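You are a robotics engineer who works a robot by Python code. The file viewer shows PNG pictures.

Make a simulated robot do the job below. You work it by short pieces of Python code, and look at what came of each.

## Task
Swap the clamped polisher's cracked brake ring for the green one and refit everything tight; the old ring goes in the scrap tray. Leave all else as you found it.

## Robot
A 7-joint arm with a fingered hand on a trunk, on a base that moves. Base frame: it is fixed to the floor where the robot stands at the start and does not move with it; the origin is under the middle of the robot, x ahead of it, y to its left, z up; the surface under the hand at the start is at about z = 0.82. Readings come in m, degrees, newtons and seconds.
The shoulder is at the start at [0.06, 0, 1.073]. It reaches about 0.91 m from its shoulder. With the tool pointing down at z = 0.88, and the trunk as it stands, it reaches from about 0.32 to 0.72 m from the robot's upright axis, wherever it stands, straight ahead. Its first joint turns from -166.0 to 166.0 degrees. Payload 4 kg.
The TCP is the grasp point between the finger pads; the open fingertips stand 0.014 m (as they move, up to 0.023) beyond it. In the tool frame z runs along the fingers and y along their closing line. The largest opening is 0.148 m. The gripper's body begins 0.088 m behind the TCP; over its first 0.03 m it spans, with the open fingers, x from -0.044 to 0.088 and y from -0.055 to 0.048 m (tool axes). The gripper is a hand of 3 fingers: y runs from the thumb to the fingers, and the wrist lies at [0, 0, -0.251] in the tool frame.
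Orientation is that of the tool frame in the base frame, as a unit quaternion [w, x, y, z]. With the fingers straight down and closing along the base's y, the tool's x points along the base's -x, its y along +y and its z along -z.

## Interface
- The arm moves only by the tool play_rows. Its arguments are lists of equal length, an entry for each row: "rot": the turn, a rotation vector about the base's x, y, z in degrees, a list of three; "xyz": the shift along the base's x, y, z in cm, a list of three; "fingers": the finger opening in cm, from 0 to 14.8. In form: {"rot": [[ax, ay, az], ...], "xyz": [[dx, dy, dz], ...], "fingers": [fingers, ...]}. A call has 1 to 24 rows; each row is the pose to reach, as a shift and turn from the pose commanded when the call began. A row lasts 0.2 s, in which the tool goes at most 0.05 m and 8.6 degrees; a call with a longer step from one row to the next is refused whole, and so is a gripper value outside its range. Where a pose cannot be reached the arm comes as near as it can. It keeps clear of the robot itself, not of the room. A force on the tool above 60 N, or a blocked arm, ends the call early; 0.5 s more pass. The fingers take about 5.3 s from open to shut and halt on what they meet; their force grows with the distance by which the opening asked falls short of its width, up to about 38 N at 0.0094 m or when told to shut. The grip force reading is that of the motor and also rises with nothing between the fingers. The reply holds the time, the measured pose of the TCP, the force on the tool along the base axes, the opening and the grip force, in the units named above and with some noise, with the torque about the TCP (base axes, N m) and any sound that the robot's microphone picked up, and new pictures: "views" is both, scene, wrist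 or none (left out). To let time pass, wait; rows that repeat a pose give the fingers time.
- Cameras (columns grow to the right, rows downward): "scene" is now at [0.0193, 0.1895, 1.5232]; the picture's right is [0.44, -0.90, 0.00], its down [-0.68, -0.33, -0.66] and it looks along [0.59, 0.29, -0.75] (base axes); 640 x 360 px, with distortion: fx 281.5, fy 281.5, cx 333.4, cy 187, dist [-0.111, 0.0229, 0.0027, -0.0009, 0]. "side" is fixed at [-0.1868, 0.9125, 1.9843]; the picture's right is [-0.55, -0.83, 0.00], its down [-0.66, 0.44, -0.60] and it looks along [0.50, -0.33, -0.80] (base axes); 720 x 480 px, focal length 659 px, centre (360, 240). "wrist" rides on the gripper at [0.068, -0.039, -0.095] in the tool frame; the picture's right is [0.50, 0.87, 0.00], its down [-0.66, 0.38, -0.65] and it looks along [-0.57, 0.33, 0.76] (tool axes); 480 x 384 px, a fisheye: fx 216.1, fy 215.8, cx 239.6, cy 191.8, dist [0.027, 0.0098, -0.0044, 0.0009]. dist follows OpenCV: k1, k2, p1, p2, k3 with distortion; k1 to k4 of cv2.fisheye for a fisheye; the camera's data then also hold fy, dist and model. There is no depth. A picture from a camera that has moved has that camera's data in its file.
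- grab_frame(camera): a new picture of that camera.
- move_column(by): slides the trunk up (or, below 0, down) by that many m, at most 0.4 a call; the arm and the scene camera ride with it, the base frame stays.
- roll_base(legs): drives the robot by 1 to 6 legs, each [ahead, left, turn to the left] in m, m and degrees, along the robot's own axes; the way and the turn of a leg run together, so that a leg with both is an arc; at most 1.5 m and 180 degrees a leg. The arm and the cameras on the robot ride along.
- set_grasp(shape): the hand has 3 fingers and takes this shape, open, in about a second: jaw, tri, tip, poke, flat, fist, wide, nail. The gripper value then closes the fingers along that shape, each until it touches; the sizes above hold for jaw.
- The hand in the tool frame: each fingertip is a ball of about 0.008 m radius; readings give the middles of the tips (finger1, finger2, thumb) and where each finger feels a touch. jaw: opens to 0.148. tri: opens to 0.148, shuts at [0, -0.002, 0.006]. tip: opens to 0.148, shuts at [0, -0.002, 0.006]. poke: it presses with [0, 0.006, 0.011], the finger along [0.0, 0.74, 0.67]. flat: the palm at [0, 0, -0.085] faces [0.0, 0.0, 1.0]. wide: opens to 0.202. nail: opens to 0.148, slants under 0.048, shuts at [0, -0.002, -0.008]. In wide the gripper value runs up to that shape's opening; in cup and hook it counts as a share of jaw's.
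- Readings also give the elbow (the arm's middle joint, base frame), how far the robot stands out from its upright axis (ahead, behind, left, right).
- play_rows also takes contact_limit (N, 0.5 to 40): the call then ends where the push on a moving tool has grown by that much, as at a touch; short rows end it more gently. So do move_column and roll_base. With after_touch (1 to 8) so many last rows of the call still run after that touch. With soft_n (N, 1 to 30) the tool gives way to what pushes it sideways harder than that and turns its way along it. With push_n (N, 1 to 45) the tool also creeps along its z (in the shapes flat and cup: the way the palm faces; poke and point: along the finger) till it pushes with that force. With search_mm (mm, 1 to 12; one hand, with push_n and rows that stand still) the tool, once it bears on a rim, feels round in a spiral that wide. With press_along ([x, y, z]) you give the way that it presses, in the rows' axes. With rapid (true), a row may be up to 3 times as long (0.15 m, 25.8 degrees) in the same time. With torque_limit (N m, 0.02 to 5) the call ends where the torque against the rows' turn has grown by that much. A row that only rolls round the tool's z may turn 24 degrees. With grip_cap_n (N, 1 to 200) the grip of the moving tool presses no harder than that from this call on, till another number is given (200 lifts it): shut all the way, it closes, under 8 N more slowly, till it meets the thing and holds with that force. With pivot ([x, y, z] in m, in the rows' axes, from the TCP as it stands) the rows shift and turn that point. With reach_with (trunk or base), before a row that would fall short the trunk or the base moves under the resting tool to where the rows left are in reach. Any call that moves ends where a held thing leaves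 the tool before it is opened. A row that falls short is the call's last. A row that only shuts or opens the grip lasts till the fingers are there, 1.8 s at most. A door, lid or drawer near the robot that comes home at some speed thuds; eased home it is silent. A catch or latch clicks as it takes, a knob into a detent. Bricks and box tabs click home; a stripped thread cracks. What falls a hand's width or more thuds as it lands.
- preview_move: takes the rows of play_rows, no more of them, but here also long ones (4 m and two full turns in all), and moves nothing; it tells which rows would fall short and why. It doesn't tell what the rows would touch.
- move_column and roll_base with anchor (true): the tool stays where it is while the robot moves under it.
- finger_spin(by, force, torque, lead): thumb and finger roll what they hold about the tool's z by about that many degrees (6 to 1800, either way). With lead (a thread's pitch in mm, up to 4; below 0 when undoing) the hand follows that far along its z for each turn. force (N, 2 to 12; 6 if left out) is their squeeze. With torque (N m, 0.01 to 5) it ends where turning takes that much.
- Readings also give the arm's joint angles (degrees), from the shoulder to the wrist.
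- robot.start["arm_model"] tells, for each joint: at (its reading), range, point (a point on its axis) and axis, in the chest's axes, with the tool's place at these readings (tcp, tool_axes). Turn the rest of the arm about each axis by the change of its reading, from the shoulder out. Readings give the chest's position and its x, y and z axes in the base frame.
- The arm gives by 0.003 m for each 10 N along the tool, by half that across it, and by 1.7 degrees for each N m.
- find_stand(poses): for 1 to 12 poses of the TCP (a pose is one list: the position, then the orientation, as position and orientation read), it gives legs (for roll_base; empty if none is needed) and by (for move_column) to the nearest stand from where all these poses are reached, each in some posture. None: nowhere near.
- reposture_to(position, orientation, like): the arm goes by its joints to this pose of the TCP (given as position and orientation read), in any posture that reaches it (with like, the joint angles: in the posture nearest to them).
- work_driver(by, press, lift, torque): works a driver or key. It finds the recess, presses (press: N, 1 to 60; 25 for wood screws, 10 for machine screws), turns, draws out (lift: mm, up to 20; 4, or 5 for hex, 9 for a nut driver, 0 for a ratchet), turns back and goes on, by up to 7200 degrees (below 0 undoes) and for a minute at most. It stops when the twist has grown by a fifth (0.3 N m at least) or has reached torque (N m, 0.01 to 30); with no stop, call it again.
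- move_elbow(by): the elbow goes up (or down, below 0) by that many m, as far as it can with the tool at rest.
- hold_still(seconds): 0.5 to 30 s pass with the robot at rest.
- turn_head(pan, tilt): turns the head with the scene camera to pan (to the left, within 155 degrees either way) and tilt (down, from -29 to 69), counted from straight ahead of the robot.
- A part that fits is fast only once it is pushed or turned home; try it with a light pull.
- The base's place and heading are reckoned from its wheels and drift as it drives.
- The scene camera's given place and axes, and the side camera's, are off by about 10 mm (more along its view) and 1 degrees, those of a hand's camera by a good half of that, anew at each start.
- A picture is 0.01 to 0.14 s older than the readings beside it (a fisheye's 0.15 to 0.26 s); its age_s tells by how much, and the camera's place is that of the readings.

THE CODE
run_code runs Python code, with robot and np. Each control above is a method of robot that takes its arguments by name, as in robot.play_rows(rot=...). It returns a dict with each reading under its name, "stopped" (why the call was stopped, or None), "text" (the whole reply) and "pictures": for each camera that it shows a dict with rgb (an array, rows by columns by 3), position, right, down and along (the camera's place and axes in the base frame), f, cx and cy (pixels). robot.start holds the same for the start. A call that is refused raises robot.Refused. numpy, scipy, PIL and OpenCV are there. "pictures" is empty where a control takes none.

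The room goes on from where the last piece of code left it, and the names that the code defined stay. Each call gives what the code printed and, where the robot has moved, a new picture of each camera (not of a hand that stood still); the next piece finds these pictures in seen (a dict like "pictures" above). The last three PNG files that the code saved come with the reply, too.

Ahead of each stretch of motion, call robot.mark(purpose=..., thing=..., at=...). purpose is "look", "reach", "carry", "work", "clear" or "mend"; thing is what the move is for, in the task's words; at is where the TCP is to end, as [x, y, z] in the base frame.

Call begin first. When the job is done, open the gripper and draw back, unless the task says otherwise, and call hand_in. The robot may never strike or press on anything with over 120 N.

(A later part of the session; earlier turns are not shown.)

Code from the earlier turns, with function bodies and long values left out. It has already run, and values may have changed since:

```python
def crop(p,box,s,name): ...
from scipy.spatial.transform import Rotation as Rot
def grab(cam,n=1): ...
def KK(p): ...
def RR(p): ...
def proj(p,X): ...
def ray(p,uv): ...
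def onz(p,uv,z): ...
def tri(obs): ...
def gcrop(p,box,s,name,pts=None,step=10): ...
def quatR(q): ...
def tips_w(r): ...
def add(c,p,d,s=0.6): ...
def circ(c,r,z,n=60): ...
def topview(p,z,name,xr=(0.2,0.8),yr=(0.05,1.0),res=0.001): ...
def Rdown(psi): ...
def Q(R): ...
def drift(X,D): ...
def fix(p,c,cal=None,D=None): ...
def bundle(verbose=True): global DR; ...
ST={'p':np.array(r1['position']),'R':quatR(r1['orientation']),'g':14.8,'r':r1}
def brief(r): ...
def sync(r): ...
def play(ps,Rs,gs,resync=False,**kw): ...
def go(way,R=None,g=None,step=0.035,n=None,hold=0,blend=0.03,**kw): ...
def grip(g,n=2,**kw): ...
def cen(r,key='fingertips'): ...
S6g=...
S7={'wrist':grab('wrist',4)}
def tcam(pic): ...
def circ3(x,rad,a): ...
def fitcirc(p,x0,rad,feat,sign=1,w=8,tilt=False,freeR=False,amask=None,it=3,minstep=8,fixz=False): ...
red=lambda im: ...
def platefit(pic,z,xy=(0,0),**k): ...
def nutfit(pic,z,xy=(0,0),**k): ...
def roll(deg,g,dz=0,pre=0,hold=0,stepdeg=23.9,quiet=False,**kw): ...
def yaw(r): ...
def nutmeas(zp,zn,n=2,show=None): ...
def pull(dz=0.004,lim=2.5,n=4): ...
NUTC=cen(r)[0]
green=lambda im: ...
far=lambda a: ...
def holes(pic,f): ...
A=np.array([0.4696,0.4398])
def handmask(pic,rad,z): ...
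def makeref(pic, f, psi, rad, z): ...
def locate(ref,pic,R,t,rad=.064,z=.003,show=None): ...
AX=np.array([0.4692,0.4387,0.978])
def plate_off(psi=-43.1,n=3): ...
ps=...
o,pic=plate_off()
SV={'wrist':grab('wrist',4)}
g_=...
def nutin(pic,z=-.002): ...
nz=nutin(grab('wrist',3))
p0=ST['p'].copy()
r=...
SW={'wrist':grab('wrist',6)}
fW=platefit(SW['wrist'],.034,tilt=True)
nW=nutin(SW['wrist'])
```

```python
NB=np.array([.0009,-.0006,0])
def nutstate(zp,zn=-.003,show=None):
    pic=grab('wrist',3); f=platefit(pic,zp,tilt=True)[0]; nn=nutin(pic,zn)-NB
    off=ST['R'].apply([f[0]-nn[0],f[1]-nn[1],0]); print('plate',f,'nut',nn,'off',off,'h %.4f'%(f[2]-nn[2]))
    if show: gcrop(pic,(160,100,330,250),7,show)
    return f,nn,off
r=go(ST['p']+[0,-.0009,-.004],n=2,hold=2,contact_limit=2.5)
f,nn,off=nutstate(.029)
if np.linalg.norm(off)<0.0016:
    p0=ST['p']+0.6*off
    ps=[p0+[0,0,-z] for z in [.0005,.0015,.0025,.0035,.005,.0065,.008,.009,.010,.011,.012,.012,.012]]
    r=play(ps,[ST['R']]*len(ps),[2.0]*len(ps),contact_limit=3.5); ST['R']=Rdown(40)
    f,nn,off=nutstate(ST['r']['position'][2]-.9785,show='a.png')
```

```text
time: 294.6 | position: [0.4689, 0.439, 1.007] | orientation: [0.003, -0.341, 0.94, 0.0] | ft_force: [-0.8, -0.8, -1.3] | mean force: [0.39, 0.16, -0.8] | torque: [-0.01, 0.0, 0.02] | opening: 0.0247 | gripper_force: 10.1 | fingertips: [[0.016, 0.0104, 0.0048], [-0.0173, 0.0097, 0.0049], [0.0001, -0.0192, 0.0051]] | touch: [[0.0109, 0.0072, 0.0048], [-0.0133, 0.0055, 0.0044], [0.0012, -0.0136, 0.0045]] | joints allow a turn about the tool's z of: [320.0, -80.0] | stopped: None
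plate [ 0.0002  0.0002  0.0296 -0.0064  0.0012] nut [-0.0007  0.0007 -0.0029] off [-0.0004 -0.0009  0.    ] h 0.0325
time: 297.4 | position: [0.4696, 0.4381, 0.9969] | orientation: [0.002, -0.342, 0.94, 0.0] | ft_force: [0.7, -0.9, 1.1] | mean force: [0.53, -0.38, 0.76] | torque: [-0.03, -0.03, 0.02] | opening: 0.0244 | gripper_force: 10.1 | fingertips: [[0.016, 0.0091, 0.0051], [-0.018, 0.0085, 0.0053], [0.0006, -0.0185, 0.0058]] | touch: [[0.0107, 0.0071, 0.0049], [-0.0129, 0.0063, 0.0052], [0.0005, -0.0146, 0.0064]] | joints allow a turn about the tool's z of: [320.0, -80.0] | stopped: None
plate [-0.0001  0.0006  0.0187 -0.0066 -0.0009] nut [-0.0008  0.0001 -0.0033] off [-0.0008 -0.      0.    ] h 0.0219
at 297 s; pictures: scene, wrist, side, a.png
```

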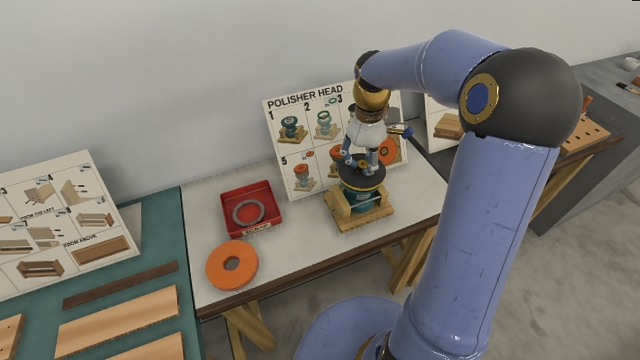

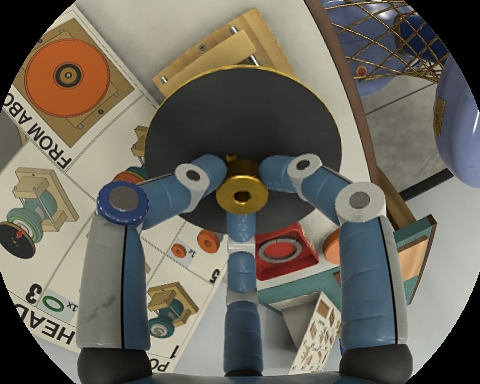

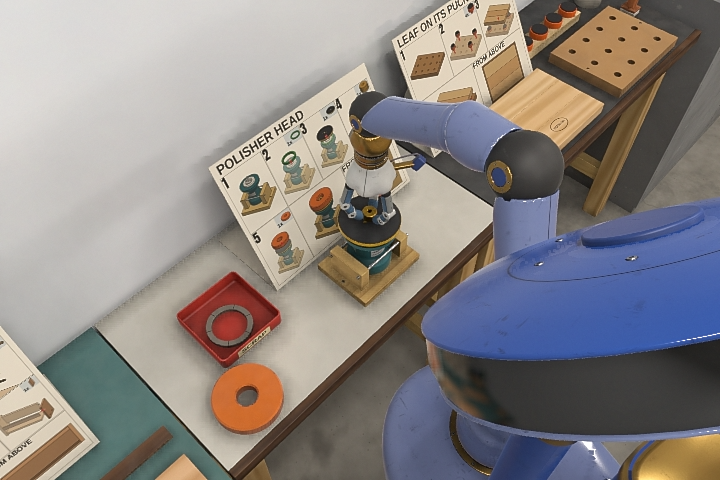

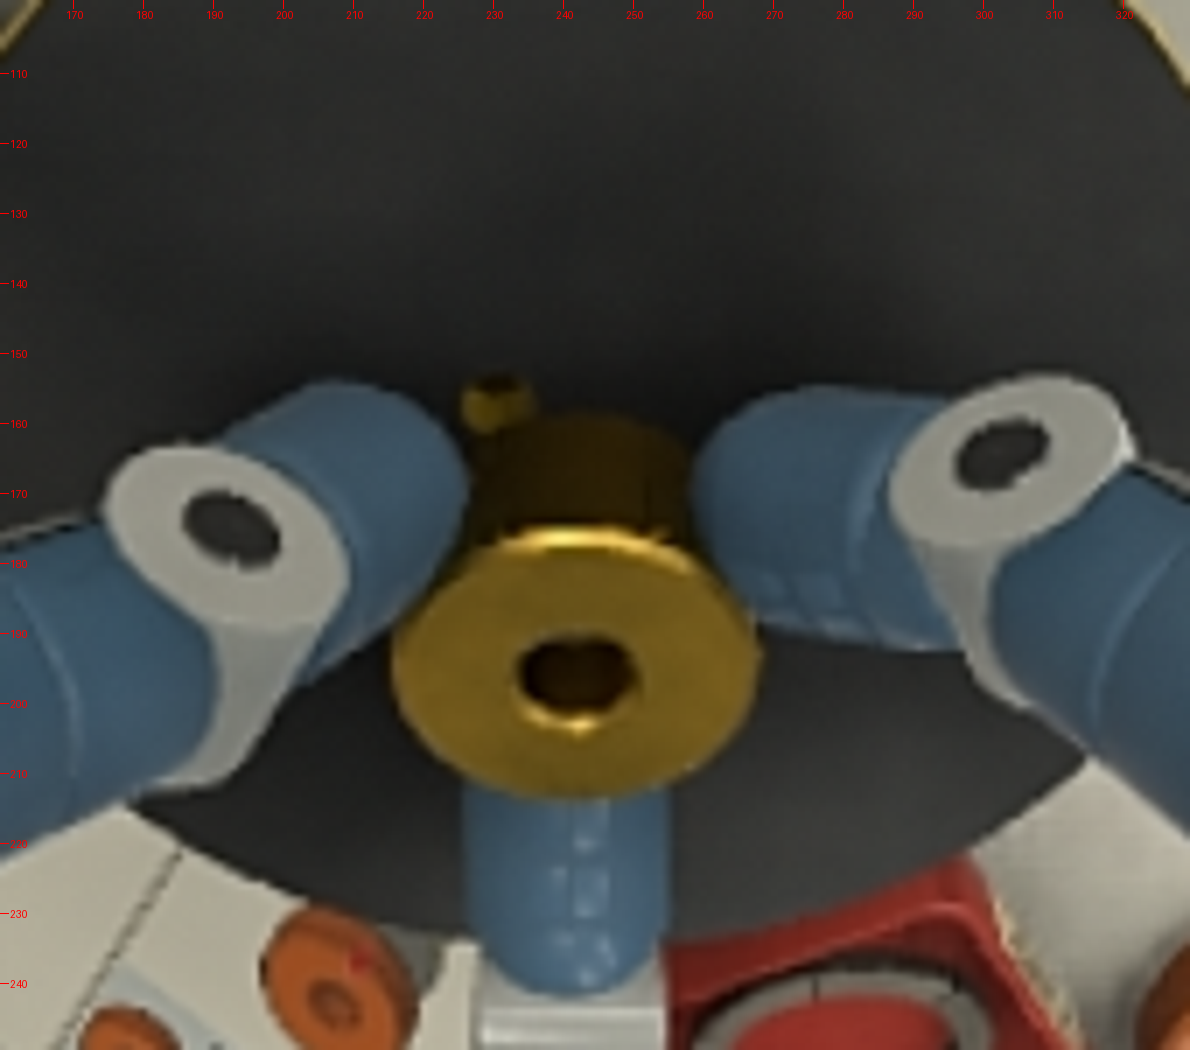

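```python
def stroke(deg,g,dz=0,dxy=(0,0),stepdeg=18,hold=1,pre=1,**kw):
    n=int(np.ceil(abs(deg)/stepdeg)); u=np.r_[np.zeros(pre),np.arange(1,n+1)/n,np.ones(hold)]
    r=robot.play_rows(rot=[[0,0,float(deg*x)] for x in u],xyz=[[dxy[0]*100,dxy[1]*100,float(dz*100)] for x in u],fingers=[float(g)]*len(u),**kw)
    ST['g']=g; ST['r']=r; ST['p']=ST['p']+[dxy[0],dxy[1],dz]
    ST['R']=Rdown(yaw(r)) if r['stopped'] else Rot.from_euler('z',deg,degrees=True)*ST['R']
    brief(r); print('yaw',round(yaw(r),1),r['joint angles']); return r
robot.mark(purpose="work",thing="brass nut",at=[AX[0],AX[1],0.993])
r=stroke(-270,2.0,dz=-.0009,torque_limit=0.25)
f,nn,off=nutstate(.018,show='a.png')
```

```text
time: 301.1 | position: [0.47, 0.4384, 0.9957] | orientation: [-0.001, 0.905, -0.425, -0.002] | ft_force: [1.2, 0.0, 0.2] | torque: [0.03, -0.01, 0.03] | opening: 0.0244 | gripper_force: 10.2 | fingertips: [[0.0161, 0.0103, 0.0054], [-0.018, 0.0085, 0.0053], [0.0006, -0.0185, 0.0058]] | touch: [[0.0109, 0.0065, 0.0046], [-0.0131, 0.0058, 0.005], [0.0012, -0.0139, 0.0049]] | joints allow a turn about the tool's z of: [50.0, -350.0] | stopped: None
yaw 129.7 [-4.5, 21.1, -13.7, 99.2, 5.9, 60.6, 128.9]
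plate [-0.0007  0.0001  0.0174 -0.0188  0.0009] nut [-0.0014  0.0005 -0.0022] off [ 0.0007 -0.0002  0.    ] h 0.0196
at 301 s; pictures: scene, wrist, side, a.png
```

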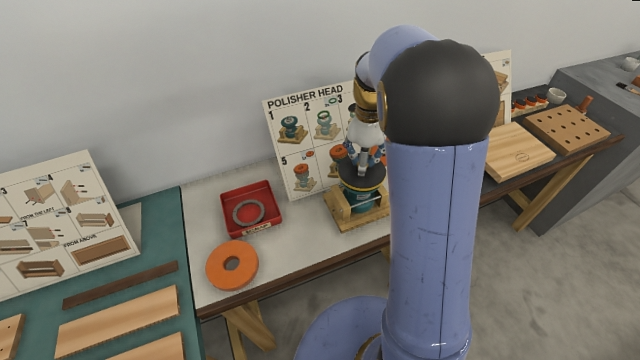

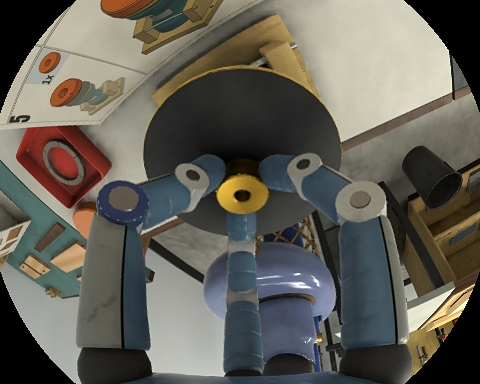

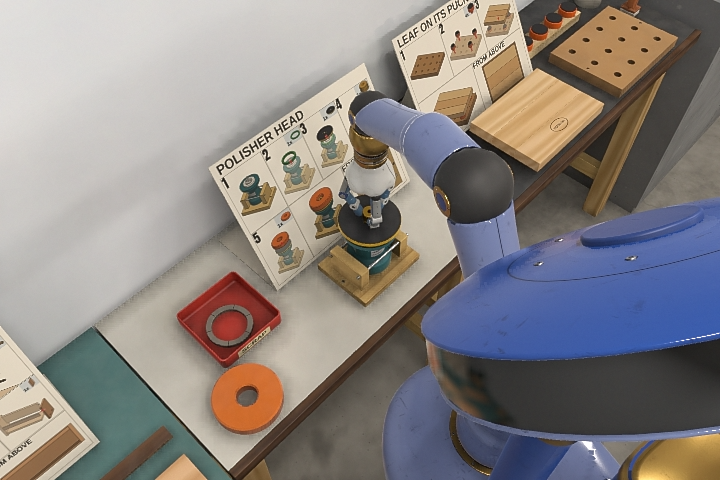

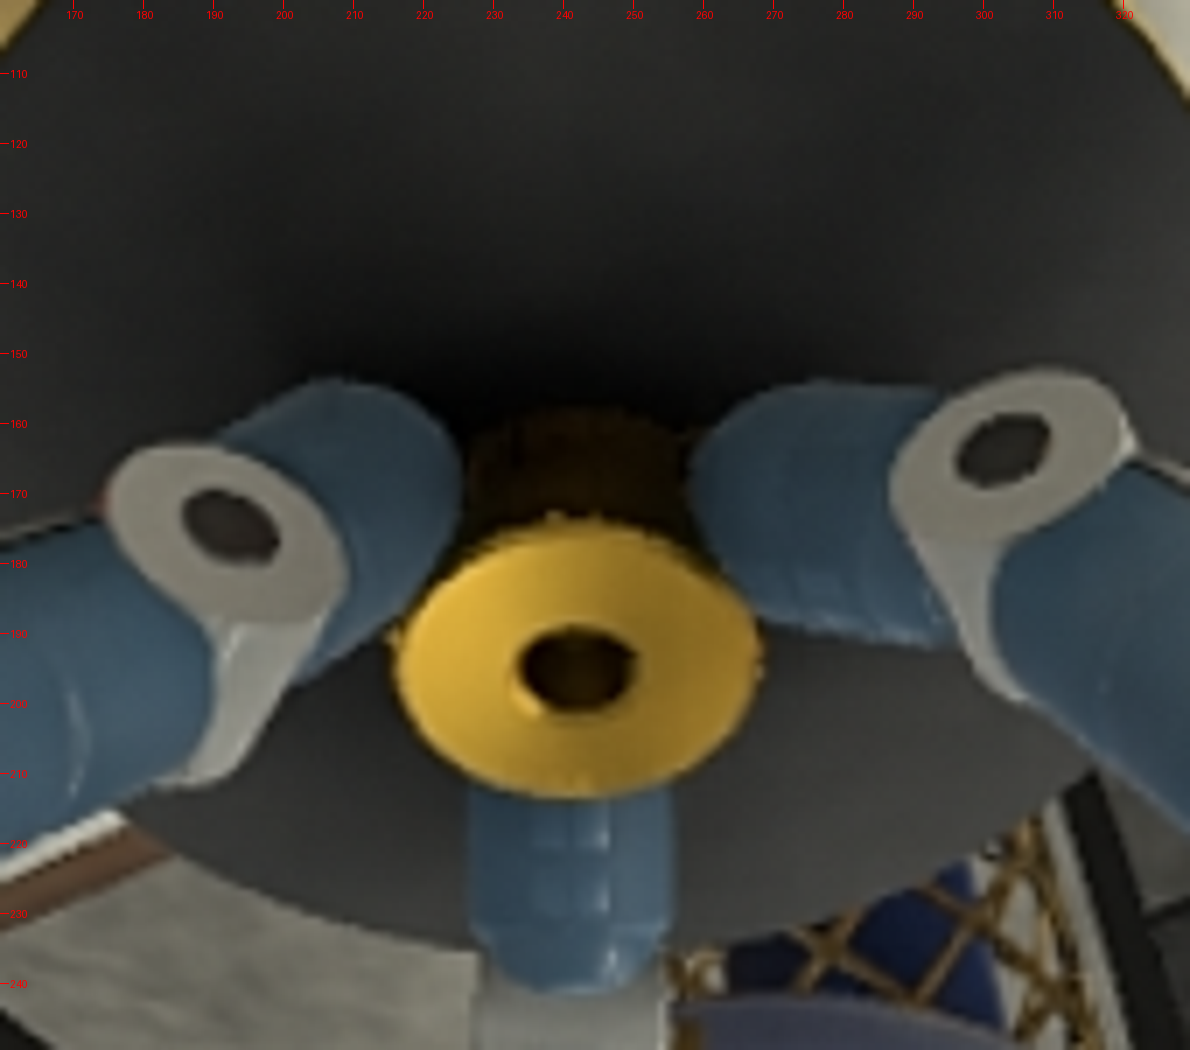

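```python
def cycle(dz=-.0002,lim=0.15):
    r=stroke(270,3.8,stepdeg=23,pre=1,hold=0)
    assert not r['stopped']
    r=grip(2.0,2,grip_cap_n=14)
    f,nn,off=nutstate(.0175,-.001)
    assert np.linalg.norm(f[:2])<0.003
    r=stroke(-270,2.0,dz=dz,stepdeg=15,torque_limit=lim,hold=0)
    return r
for i in range(3):
    r=cycle()
    if r['stopped']: break
f,nn,off=nutstate(.017,-.001,show='a.png')
```

```text
time: 305.0 | position: [0.4682, 0.4367, 0.9947] | orientation: [0.0, -0.342, 0.94, 0.002] | ft_force: [-0.1, -0.9, 0.1] | torque: [-0.01, 0.01, 0.01] | opening: 0.038 | gripper_force: 0.1 | fingertips: [[0.0234, 0.0128, 0.0064], [-0.0221, 0.0136, 0.0062], [0.0009, -0.0273, 0.0057]] | joints allow a turn about the tool's z of: [320.0, -80.0] | stopped: None
yaw 40.0 [34.4, 23.8, 35.6, 99.6, -15.4, 61.6, -123.8]
time: 306.2 | position: [0.4686, 0.438, 0.9943] | orientation: [-0.001, -0.34, 0.941, 0.001] | ft_force: [0.6, -0.7, -0.2] | mean force: [0.51, 0.21, 0.07] | torque: [-0.01, -0.02, 0.01] | opening: 0.0255 | gripper_force: 9.9 | fingertips: [[0.0161, 0.0094, 0.0048], [-0.0166, 0.0103, 0.0049], [-0.0004, -0.0197, 0.0057]] | touch: [[0.0108, 0.0071, 0.0053], [-0.0132, 0.0069, 0.0043], [0.001, -0.0132, 0.006]] | joints allow a turn about the tool's z of: [320.0, -80.0] | stopped: None
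plate [-0.0005  0.0009  0.0164 -0.0016 -0.0011] nut [-0.0008  0.0003 -0.0048] off [-0.0006  0.0002  0.    ] h 0.0211
time: 310.5 | position: [0.4691, 0.4387, 0.9934] | orientation: [0.002, 0.905, -0.425, 0.003] | ft_force: [4.5, 1.1, 0.3] | torque: [-0.01, -0.02, 0.07] | opening: 0.0256 | gripper_force: 14.4 | fingertips: [[0.0159, 0.0088, 0.0041], [-0.0172, 0.0091, 0.0043], [0.0004, -0.0189, 0.0053]] | touch: [[0.0114, 0.0064, 0.0037], [-0.0126, 0.0069, 0.0048], [-0.0006, -0.0132, 0.0051]] | joints allow a turn about the tool's z of: [50.0, -350.0] | stopped: None
yaw 129.7 [-4.7, 20.8, -13.5, 100.1, 5.2, 59.5, 129.6]
time: 315.2 | position: [0.467, 0.4382, 0.9934] | orientation: [-0.001, -0.344, 0.939, -0.001] | ft_force: [0.9, 0.0, 0.6] | torque: [-0.02, -0.01, 0.0] | opening: 0.0375 | gripper_force: 0.0 | fingertips: [[0.0226, 0.0144, 0.0056], [-0.0229, 0.0129, 0.0064], [-0.0009, -0.0269, 0.0065]] | joints allow a turn about the tool's z of: [320.0, -80.0] | stopped: None
yaw 40.2 [34.4, 23.7, 35.7, 100.2, -15.7, 61.1, -123.6]
time: 316.9 | position: [0.4689, 0.438, 0.9935] | orientation: [0.0, -0.341, 0.94, -0.001] | ft_force: [0.5, 0.9, 0.1] | mean force: [0.47, 0.57, 0.01] | torque: [0.02, -0.02, -0.02] | opening: 0.0253 | gripper_force: 9.9 | fingertips: [[0.0153, 0.0089, 0.0039], [-0.0173, 0.0099, 0.0054], [0.0004, -0.02, 0.005]] | touch: [[0.0102, 0.0059, 0.0041], [-0.0131, 0.006, 0.0064], [-0.0004, -0.0146, 0.005]] | joints allow a turn about the tool's z of: [320.0, -80.0] | stopped: None
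plate [-0.0008 -0.0001  0.0153 -0.0037 -0.0026] nut [-0.0016 -0.0005 -0.0044] off [-0.0008 -0.0003  0.    ] h 0.0197
time: 321.1 | position: [0.4701, 0.4371, 0.9933] | orientation: [0.001, 0.905, -0.425, 0.001] | ft_force: [3.1, -1.4, -1.9] | torque: [0.04, -0.01, 0.04] | opening: 0.0244 | gripper_force: 13.4 | fingertips: [[0.015, 0.0082, 0.0054], [-0.0172, 0.0092, 0.007], [0.0004, -0.02, 0.005]] | touch: [[0.01, 0.0065, 0.005], [-0.0121, 0.0063, 0.0056], [0.0004, -0.0151, 0.0043]] | joints allow a turn about the tool's z of: [50.0, -350.0] | stopped: None
yaw 129.7 [-6.3, 21.0, -15.7, 100.1, 6.3, 59.6, 128.5]
time: 325.9 | position: [0.4685, 0.4377, 0.9962] | orientation: [-0.001, -0.342, 0.94, 0.001] | ft_force: [-0.2, 0.3, 0.7] | torque: [0.03, 0.01, 0.0] | opening: 0.0381 | gripper_force: 0.1 | fingertips: [[0.0232, 0.0124, 0.0064], [-0.0236, 0.0136, 0.0058], [-0.0001, -0.0271, 0.0062]] | joints allow a turn about the tool's z of: [320.0, -80.0] | stopped: None
yaw 40.0 [32.7, 23.2, 33.4, 99.9, -14.3, 61.3, -124.5]
time: 327.4 | position: [0.4681, 0.4381, 0.9945] | orientation: [-0.001, -0.342, 0.94, 0.001] | ft_force: [1.1, -0.6, 0.2] | mean force: [0.54, -0.52, 0.11] | torque: [-0.02, -0.02, 0.0] | opening: 0.0251 | gripper_force: 9.7 | fingertips: [[0.0153, 0.0092, 0.005], [-0.0173, 0.0097, 0.0053], [0.0, -0.0197, 0.0049]] | touch: [[0.0099, 0.0069, 0.0044], [-0.0124, 0.007, 0.0045], [0.0005, -0.0145, 0.0047]] | joints allow a turn about the tool's z of: [320.0, -80.0] | stopped: None
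plate [-0.0007 -0.0004  0.0166 -0.0013 -0.001 ] nut [-0.001  -0.001  -0.0025] off [-0.0005  0.0003  0.    ] h 0.0192
time: 331.8 | position: [0.469, 0.4371, 0.9938] | orientation: [0.001, 0.905, -0.426, 0.001] | ft_force: [2.7, -2.9, -0.3] | torque: [0.0, -0.05, 0.04] | opening: 0.0254 | gripper_force: 14.8 | fingertips: [[0.0167, 0.0085, 0.0055], [-0.0166, 0.0101, 0.0045], [0.0, -0.0197, 0.0049]] | touch: [[0.0117, 0.0057, 0.0054], [-0.0123, 0.007, 0.0054], [-0.0002, -0.014, 0.0049]] | joints allow a turn about the tool's z of: [50.0, -350.0] | stopped: None
yaw 129.6 [-7.8, 21.2, -17.5, 99.9, 7.0, 59.9, 128.2]
plate [-0.0007 -0.0004  0.0159 -0.0021 -0.0036] nut [-0.002   0.0004 -0.0005] off [ 0.0015 -0.0005  0.    ] h 0.0164
at 332 s; pictures: scene, wrist, side, a.png
```

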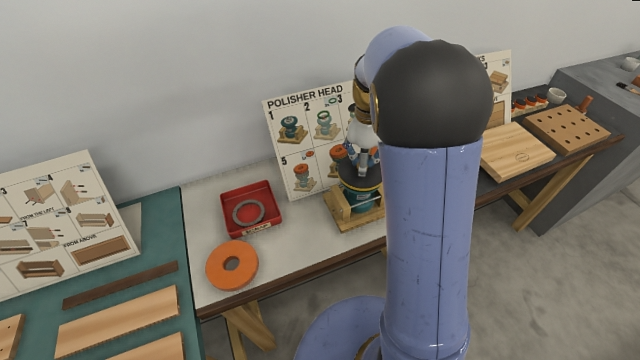

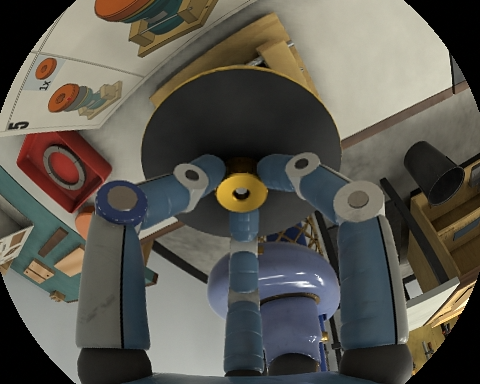

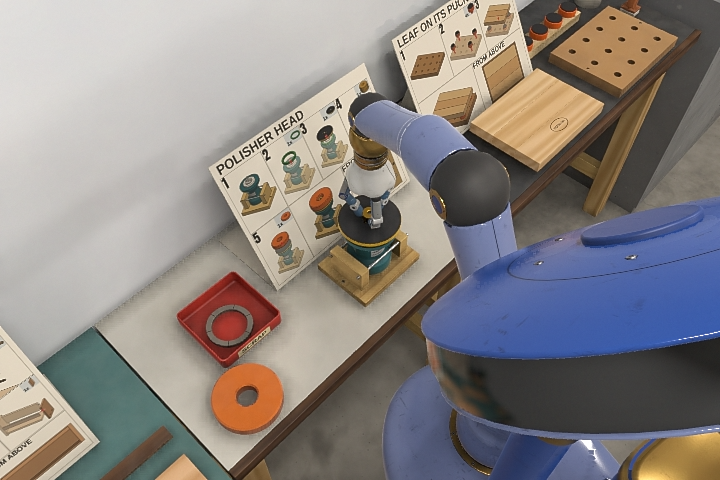

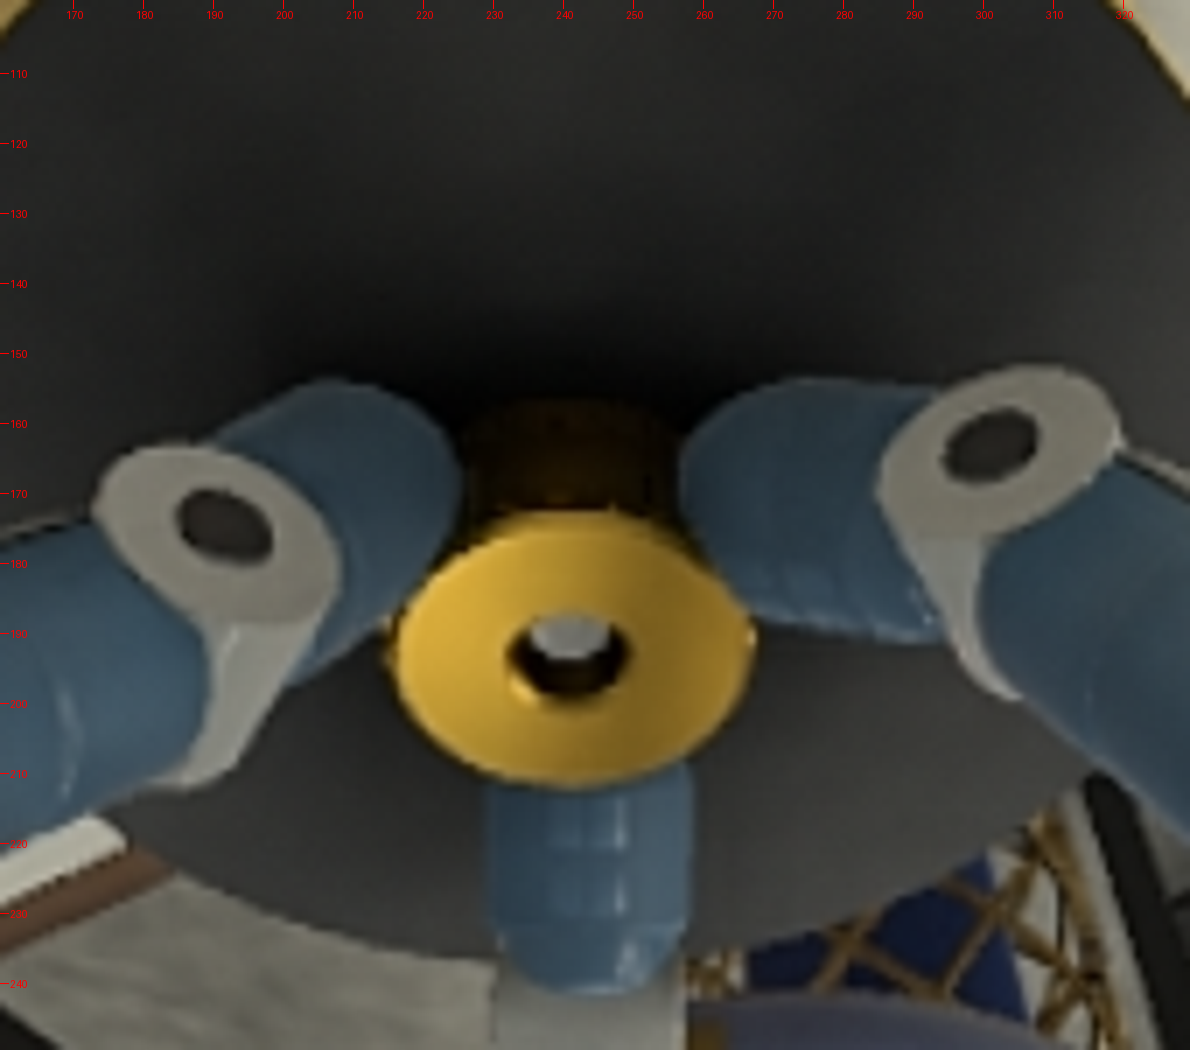

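```python
for i in range(2):
    r=cycle(dz=0.0)
    if r['stopped']: break
f,nn,off=nutstate(.016,-.001,show='a.png')
```

```text
time: 335.7 | position: [0.4673, 0.4372, 0.9942] | orientation: [-0.002, -0.344, 0.939, 0.0] | ft_force: [0.3, -0.3, 0.3] | torque: [-0.05, -0.01, -0.03] | opening: 0.0371 | gripper_force: 0.1 | fingertips: [[0.0239, 0.0143, 0.0058], [-0.0228, 0.013, 0.0057], [0.0003, -0.0268, 0.0056]] | joints allow a turn about the tool's z of: [320.0, -80.0] | stopped: None
yaw 40.2 [31.8, 23.3, 32.4, 99.8, -14.1, 61.2, -125.0]
time: 336.8 | position: [0.4676, 0.437, 0.9935] | orientation: [-0.002, -0.341, 0.94, 0.0] | ft_force: [1.1, -0.2, -0.7] | mean force: [0.41, 0.08, 0.03] | torque: [-0.01, -0.01, -0.01] | opening: 0.028 | gripper_force: 9.6 | fingertips: [[0.0153, 0.0088, 0.0039], [-0.0172, 0.0099, 0.0054], [0.0, -0.0196, 0.0055]] | touch: [[0.0094, 0.0066, 0.0042], [-0.0136, 0.007, 0.0052], [-0.0002, -0.0141, 0.005]] | joints allow a turn about the tool's z of: [320.0, -80.0] | stopped: None
plate [-0.0006  0.0002  0.0155 -0.0011 -0.0033] nut [-0.0013 -0.0001 -0.0024] off [-0.0008 -0.0002  0.    ] h 0.0178
time: 341.0 | position: [0.4697, 0.4378, 0.9928] | orientation: [-0.002, 0.906, -0.424, -0.001] | ft_force: [3.9, -0.6, 0.5] | torque: [0.0, -0.02, -0.02] | opening: 0.0268 | gripper_force: 13.7 | fingertips: [[0.0161, 0.008, 0.0054], [-0.0165, 0.0092, 0.0055], [0.0, -0.0196, 0.0055]] | touch: [[0.0107, 0.0058, 0.0052], [-0.0122, 0.0052, 0.0051], [0.0, -0.0154, 0.0048]] | joints allow a turn about the tool's z of: [50.0, -350.0] | stopped: None
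yaw 129.8 [-8.1, 21.3, -18.1, 100.0, 7.7, 59.9, 127.4]
time: 345.7 | position: [0.4692, 0.4384, 0.9965] | orientation: [-0.002, -0.346, 0.938, 0.0] | ft_force: [1.3, 0.6, 0.2] | torque: [-0.01, 0.02, 0.02] | opening: 0.0385 | gripper_force: 0.0 | fingertips: [[0.0226, 0.013, 0.0055], [-0.0231, 0.0134, 0.0058], [0.0001, -0.0266, 0.0053]] | joints allow a turn about the tool's z of: [320.0, -80.0] | stopped: None
yaw 40.5 [29.0, 22.5, 28.7, 99.8, -12.2, 60.9, -126.7]
time: 347.1 | position: [0.4696, 0.4385, 0.996] | orientation: [-0.002, -0.342, 0.94, 0.0] | ft_force: [1.5, 0.8, 0.0] | mean force: [0.55, -0.06, -0.06] | torque: [-0.01, 0.01, -0.03] | opening: 0.0262 | gripper_force: 10.0 | fingertips: [[0.0148, 0.0086, 0.0042], [-0.0167, 0.0109, 0.0052], [-0.0006, -0.0203, 0.0051]] | touch: [[0.0101, 0.0063, 0.0043], [-0.0125, 0.0079, 0.0047], [-0.0002, -0.014, 0.0045]] | joints allow a turn about the tool's z of: [320.0, -80.0] | stopped: None
plate [-0.0006  0.      0.0166 -0.0019 -0.0029] nut [-0.0012 -0.0003 -0.0004] off [-0.0007 -0.0001  0.    ] h 0.0171
time: 350.2 | position: [0.4701, 0.4391, 0.9938] | orientation: [-0.001, 0.881, 0.472, 0.0] | ft_force: [4.8, 3.3, 0.0] | torque: [0.01, 0.01, 0.29] | opening: 0.0246 | gripper_force: 14.1 | fingertips: [[0.0174, 0.0045, 0.0035], [-0.0135, 0.014, 0.0059], [-0.0003, -0.0172, 0.0046]] | touch: [[0.0121, 0.0044, 0.004], [-0.0108, 0.0098, 0.0044], [-0.0003, -0.0129, 0.0045]] | joints allow a turn about the tool's z of: [190.0, -250.0] | stopped in row 13: the torque grew by the amount asked; the commanded pose is now the measured one | stopped: stopped in row 13: the torque grew by the amount asked; the commanded pose is now the measured one
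yaw -123.6 [4.9, 20.4, -1.7, 99.8, 0.9, 59.8, 26.6]
plate [-0.0003  0.0001  0.0164 -0.0026 -0.0023] nut [-0.0007  0.0009 -0.0003] off [-0.0004  0.0007  0.    ] h 0.0168
at 350 s; pictures: scene, wrist, side, a.png
```

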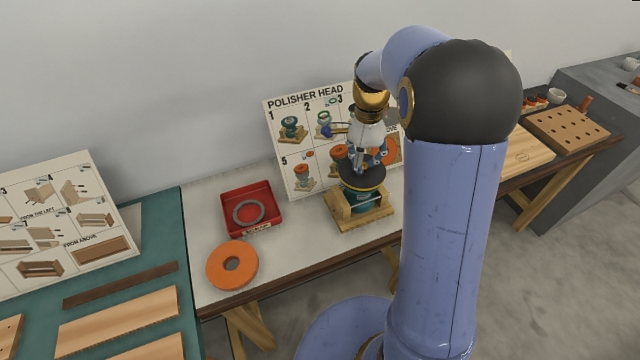

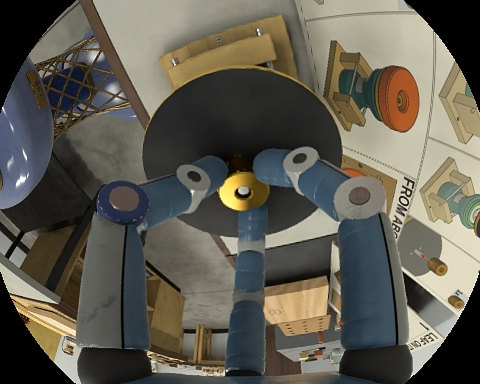

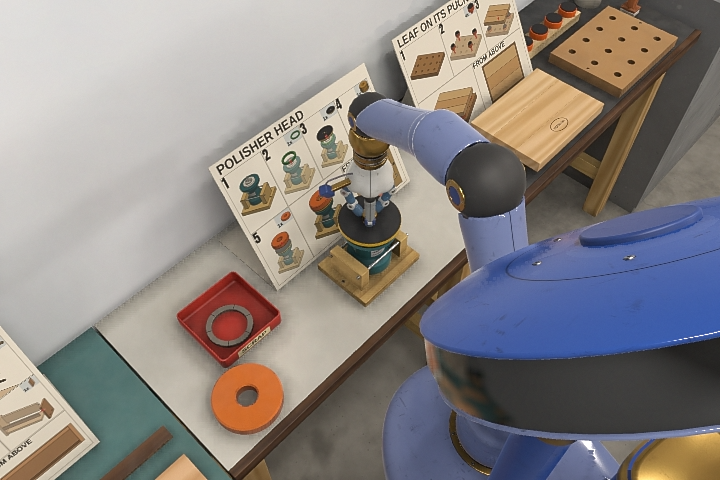

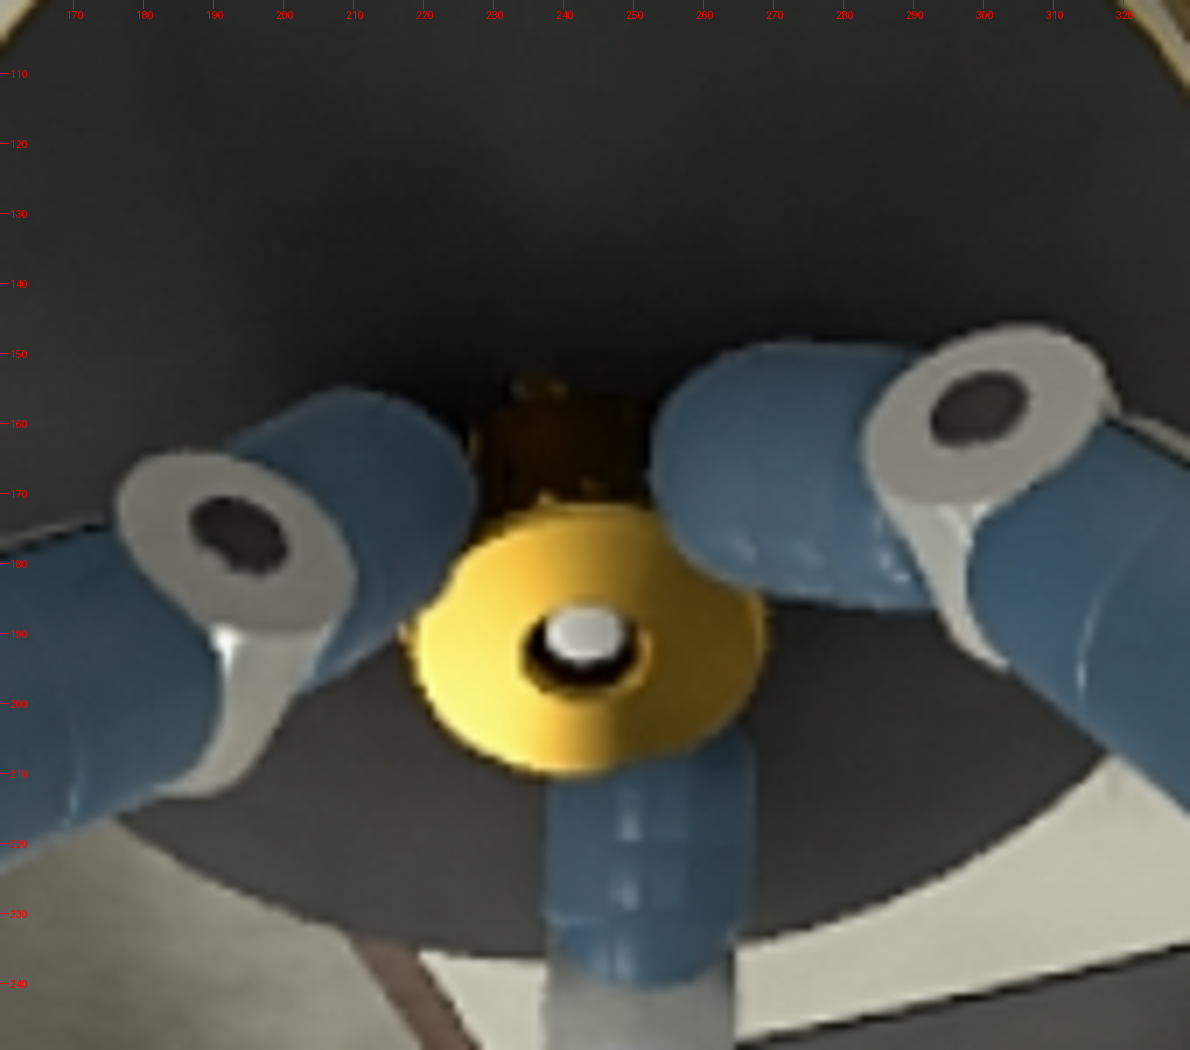

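```python
ST['p']=np.array(r['position'])
r=robot.play_rows(rot=[[0,0,0]]*3,xyz=[[0.03,0.02,-.08]]*3,fingers=[1.4]*3,grip_cap_n=28); brief(r); ST['g']=1.4
t0=r['torque'][2]
r=stroke(-20,1.4,stepdeg=2.5,pre=0,hold=1,torque_limit=max(0.05,0.55-t0))
f,nn,off=nutstate(.016,-.001,show='a.png')
```

```text
time: 351.3 | position: [0.4703, 0.4411, 0.9944] | orientation: [0.0, 0.881, 0.474, 0.0] | ft_force: [3.7, 3.7, -0.5] | mean force: [3.83, 3.78, -0.14] | torque: [-0.01, 0.0, 0.33] | opening: 0.0255 | gripper_force: 28.4 | fingertips: [[0.0159, 0.0055, 0.0041], [-0.0141, 0.0133, 0.0056], [0.0003, -0.0184, 0.0041]] | touch: [[0.0109, 0.0049, 0.0034], [-0.0119, 0.0099, 0.005], [0.0, -0.013, 0.0044]] | joints allow a turn about the tool's z of: [190.0, -250.0] | stopped: None
time: 353.3 | position: [0.4639, 0.4379, 0.9979] | orientation: [-0.002, 0.934, 0.357, -0.004] | ft_force: [-7.7, -4.0, 12.9] | torque: [-0.09, 0.1, 0.03] | opening: 0.0153 | gripper_force: 0.0 | fingertips: [[-0.0051, 0.0047, -0.0041], [-0.0179, 0.0043, 0.006], [-0.0005, -0.0153, 0.0049]] | touch: [[-0.0075, -0.0013, 0.0034], -, [0.0, -0.0079, 0.0049]] | joints allow a turn about the tool's z of: [180.0, -260.0] | stopped in row 6: the held thing left the tool; the commanded pose is now the measured one | stopped: stopped in row 6: the held thing left the tool; the commanded pose is now the measured one
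yaw -138.2 [2.6, 20.0, -4.4, 100.1, 1.6, 60.6, 40.5]
Traceback (most recent call last):
  File "code54", line 4, in nutstate
    pic=grab('wrist',3); f=platefit(pic,zp,tilt=True)[0]; nn=nutin(pic,zn)-NB
                                                             ~~~~~^^^^^^^^
  File "code53", line 2, in nutin
    def nutin(pic,z=-.002): return fitcirc(tcam(pic),[0,0,z],0.0137,lambda im:im[...,0]-im[...,2],-1,w=6,minstep=4,amask=lambda a:np.abs((a-150+180)%360-180)<100)[0][:3]
                                   ~~~~~~~^^^^^^^^^^^^^^^^^^^^^^^^^^^^^^^^^^^^^^^^^^^^^^^^^^^^^^^^^^^^^^^^^^^^^^^^^^^^^^^^^^^^^^^^^^^^^^^^^^^^^^^^^^^^^^^^^^^^^^^^
  File "code21", line 24, in fitcirc
    pts=np.array(pts); D=ray(p,pts); o=p['position']
                         ~~~^^^^^^^
  File "code2", line 25, in ray
    x=(uv[:,0]-p['cx'])/p['f']; y=(uv[:,1]-p['cy'])/p['fy']; td=np.hypot(x,y)+1e-12; th=td.copy(); k=p['dist']
       ~~^^^^^
IndexError: index 0 is out of bounds for axis 1 with size 0
at 353 s; pictures: scene, wrist, side
```

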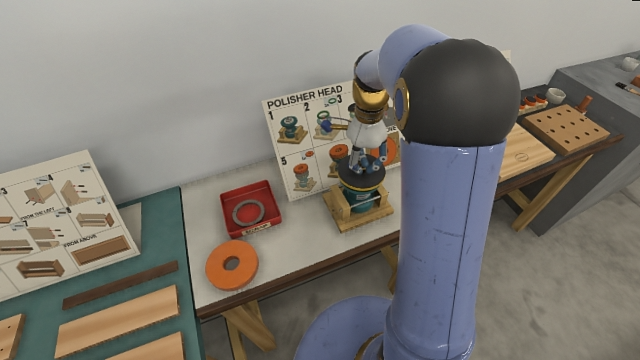

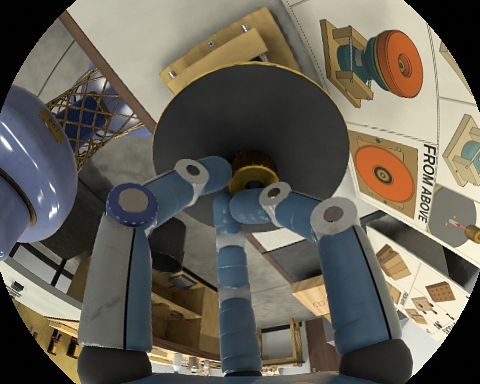

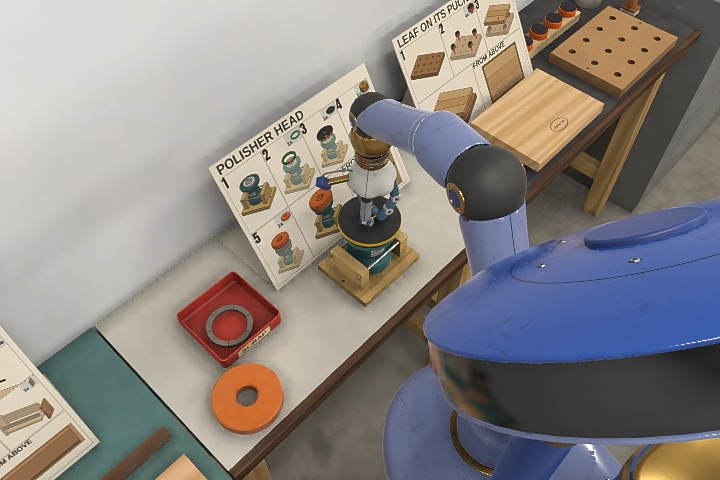

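```python
robot.mark(purpose="mend",thing="brass nut",at=[AX[0],AX[1],0.9925])
sync(r); p0=ST['p'].copy(); R0=ST['R']
r=play([p0+[0,0,.005],p0+[.001,0,.011],p0+[.003,0,.017]],[R0]*3,[4.2]*3)
r=go([AX[0],AX[1],1.014],Rdown(-125),g=4.2,n=3,hold=3)
f,nn,off=nutstate(.036,.019,show='a.png')
```

```text
time: 354.4 | position: [0.4688, 0.441, 1.01] | orientation: [-0.004, 0.933, 0.36, -0.003] | ft_force: [0.3, 0.8, 0.7] | torque: [0.01, -0.02, 0.04] | opening: 0.044 | gripper_force: 0.2 | fingertips: [[0.029, 0.0161, 0.0067], [-0.0251, 0.0133, 0.0057], [-0.0003, -0.0289, 0.0063]] | joints allow a turn about the tool's z of: [140.0, -260.0] | stopped: None
time: 356.3 | position: [0.4728, 0.4411, 1.0087] | orientation: [0.0, 0.886, 0.463, 0.0] | ft_force: [-0.4, -0.2, -0.1] | mean force: [-0.01, 0.06, 0.17] | torque: [-0.01, 0.0, -0.03] | opening: 0.0429 | gripper_force: 0.1 | fingertips: [[0.0255, 0.0138, 0.0059], [-0.0251, 0.0133, 0.0057], [-0.0003, -0.0289, 0.0063]] | joints allow a turn about the tool's z of: [190.0, -250.0] | stopped: None
plate [-0.0041 -0.0005  0.0317 -0.0004 -0.0011] nut [-0.0042  0.0002  0.0147] off [-0.0005  0.0004 -0.    ] h 0.0170
at 356 s; pictures: scene, wrist, side, a.png
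```

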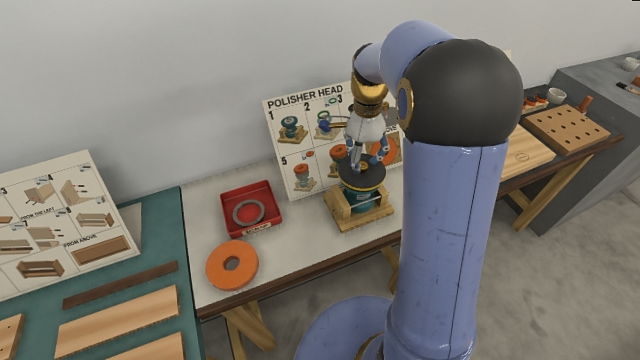

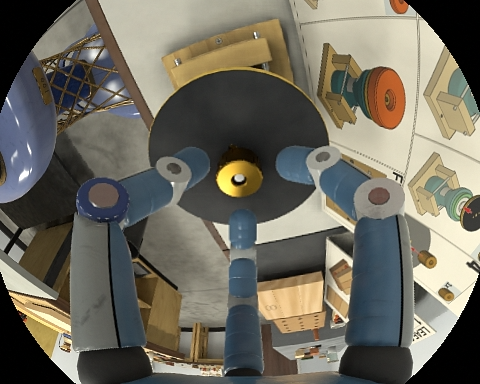

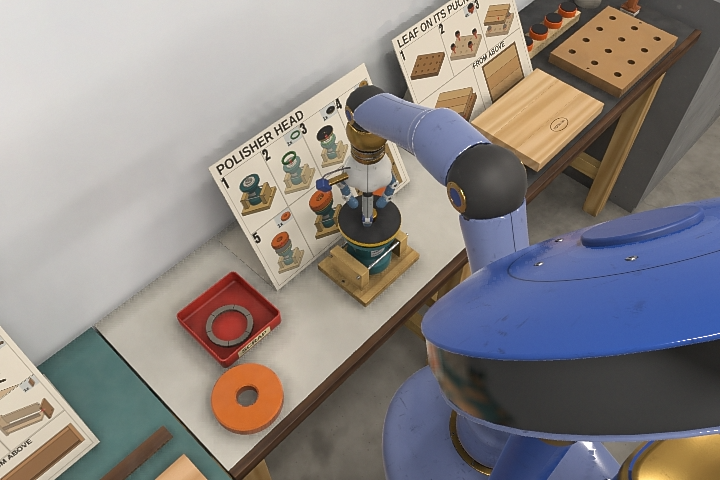

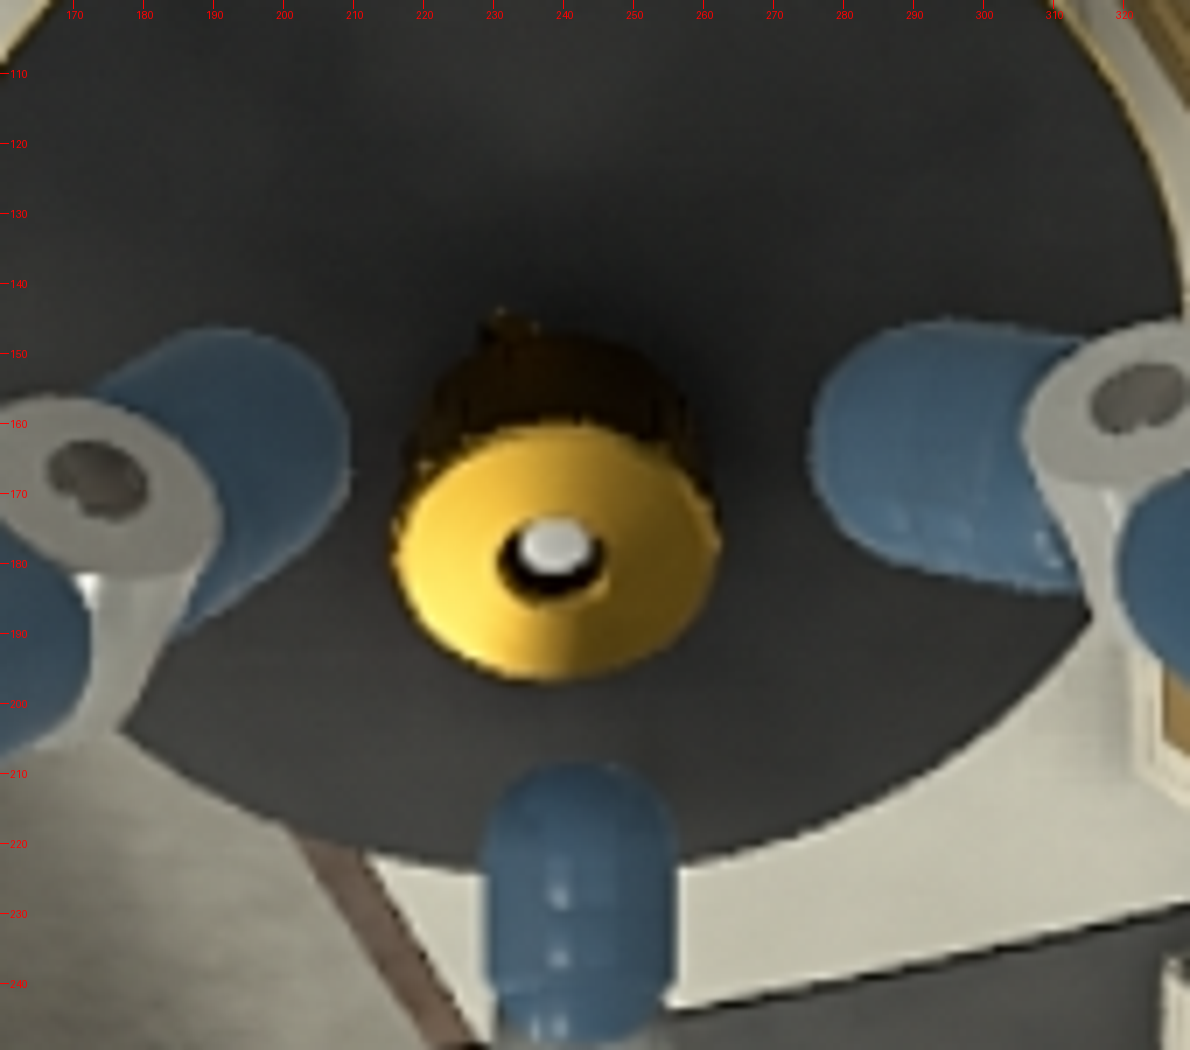

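```python
ST['p']=np.array(r['position'])
d=ST['R'].apply([f[0]+.0005,f[1],0])
r=go(ST['p']+0.85*d+[0,0,-.0172],g=3.8,n=5,contact_limit=3,hold=2); ST['R']=Rdown(-125)
f,nn,off=nutstate(.0145,-.0025)
```

```text
time: 357.9 | position: [0.4708, 0.4393, 0.9928] | orientation: [0.0, 0.886, 0.463, 0.001] | ft_force: [0.1, 0.3, -0.5] | mean force: [0.04, 0.31, 0.59] | torque: [0.0, 0.01, 0.03] | opening: 0.0382 | gripper_force: 0.1 | fingertips: [[0.0239, 0.0143, 0.0052], [-0.023, 0.0145, 0.0059], [-0.0004, -0.0273, 0.0062]] | touch: [-, [-0.0238, 0.011, 0.0145], -] | joints allow a turn about the tool's z of: [190.0, -250.0] | stopped: None
plate [ 0.0001 -0.0001  0.0144  0.001  -0.0007] nut [-0.0003  0.0006 -0.0022] off [-0.0004  0.0007  0.    ] h 0.0166
at 358 s; pictures: scene, wrist, side
```

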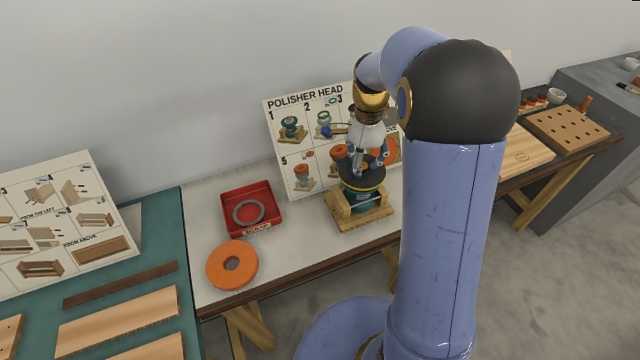

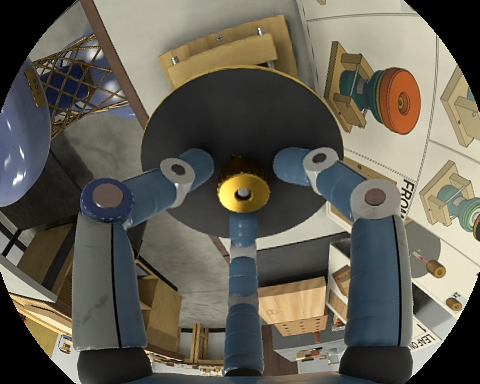

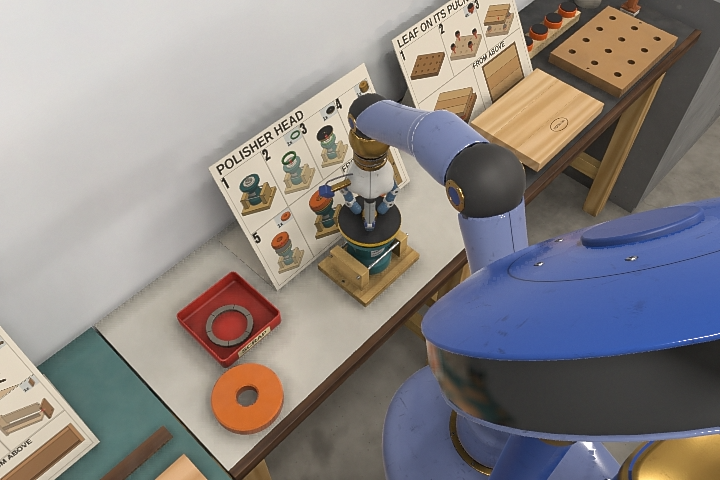

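```python
r=grip(1.6,3,grip_cap_n=22); print(cen(r))
def tipang(r):
    t=np.array(r['fingertips']); return ((np.degrees(np.arctan2(t[:,1],t[:,0]))-[30,150,-90])).round(1)
print(tipang(r))
robot.mark(purpose="work",thing="brass nut",at=[AX[0],AX[1],0.9925])
r=stroke(-21,1.6,stepdeg=3,pre=0,hold=2,torque_limit=0.42); print(tipang(r))
pic=grab('wrist',3); gcrop(pic,(160,100,330,250),7,'a.png'); print(platefit(pic,.0145))
```

```text
time: 359.2 | position: [0.4693, 0.4382, 0.9914] | orientation: [0.0, 0.885, 0.466, 0.0] | ft_force: [1.0, -0.6, 0.1] | mean force: [0.45, -0.11, 0.18] | torque: [0.02, 0.03, -0.07] | opening: 0.0267 | gripper_force: 21.9 | fingertips: [[0.0158, 0.0099, 0.0051], [-0.0171, 0.0092, 0.0048], [-0.0003, -0.0175, 0.0032]] | touch: [[0.0117, 0.0074, 0.0051], [-0.0119, 0.0075, 0.0048], [-0.0009, -0.0126, 0.0038]] | joints allow a turn about the tool's z of: [190.0, -250.0] | stopped: None
(array([0.4699, 0.4372, 0.987 ]), array([-0.0005,  0.001 ,  0.0044]), np.float64(0.018530008403897655))
[ 2.1  1.7 -1. ]
time: 361.5 | position: [0.4693, 0.4384, 0.9912] | orientation: [-0.003, 0.954, 0.3, 0.0] | ft_force: [-0.2, -3.1, 0.3] | mean force: [-0.64, -2.99, 0.33] | torque: [0.01, -0.03, 0.31] | opening: 0.0264 | gripper_force: 22.1 | fingertips: [[0.018, 0.0075, 0.0049], [-0.0135, 0.0118, 0.0057], [-0.0003, -0.0175, 0.0032]] | touch: [[0.0144, 0.0047, 0.0052], [-0.0097, 0.0092, 0.0047], [0.0011, -0.0137, 0.0039]] | joints allow a turn about the tool's z of: [170.0, -270.0] | stopped: None
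yaw -145.1 [1.6, 20.7, -5.8, 100.1, 2.6, 59.3, 46.4]
[ -7.4 -11.2  -1. ]
(array([ 0.0007,  0.0004,  0.013 , -0.    , -0.    ]), np.float64(0.06100000000000296), np.float64(0.24962346535331217), 125)
at 362 s; pictures: scene, wrist, side, a.png
```

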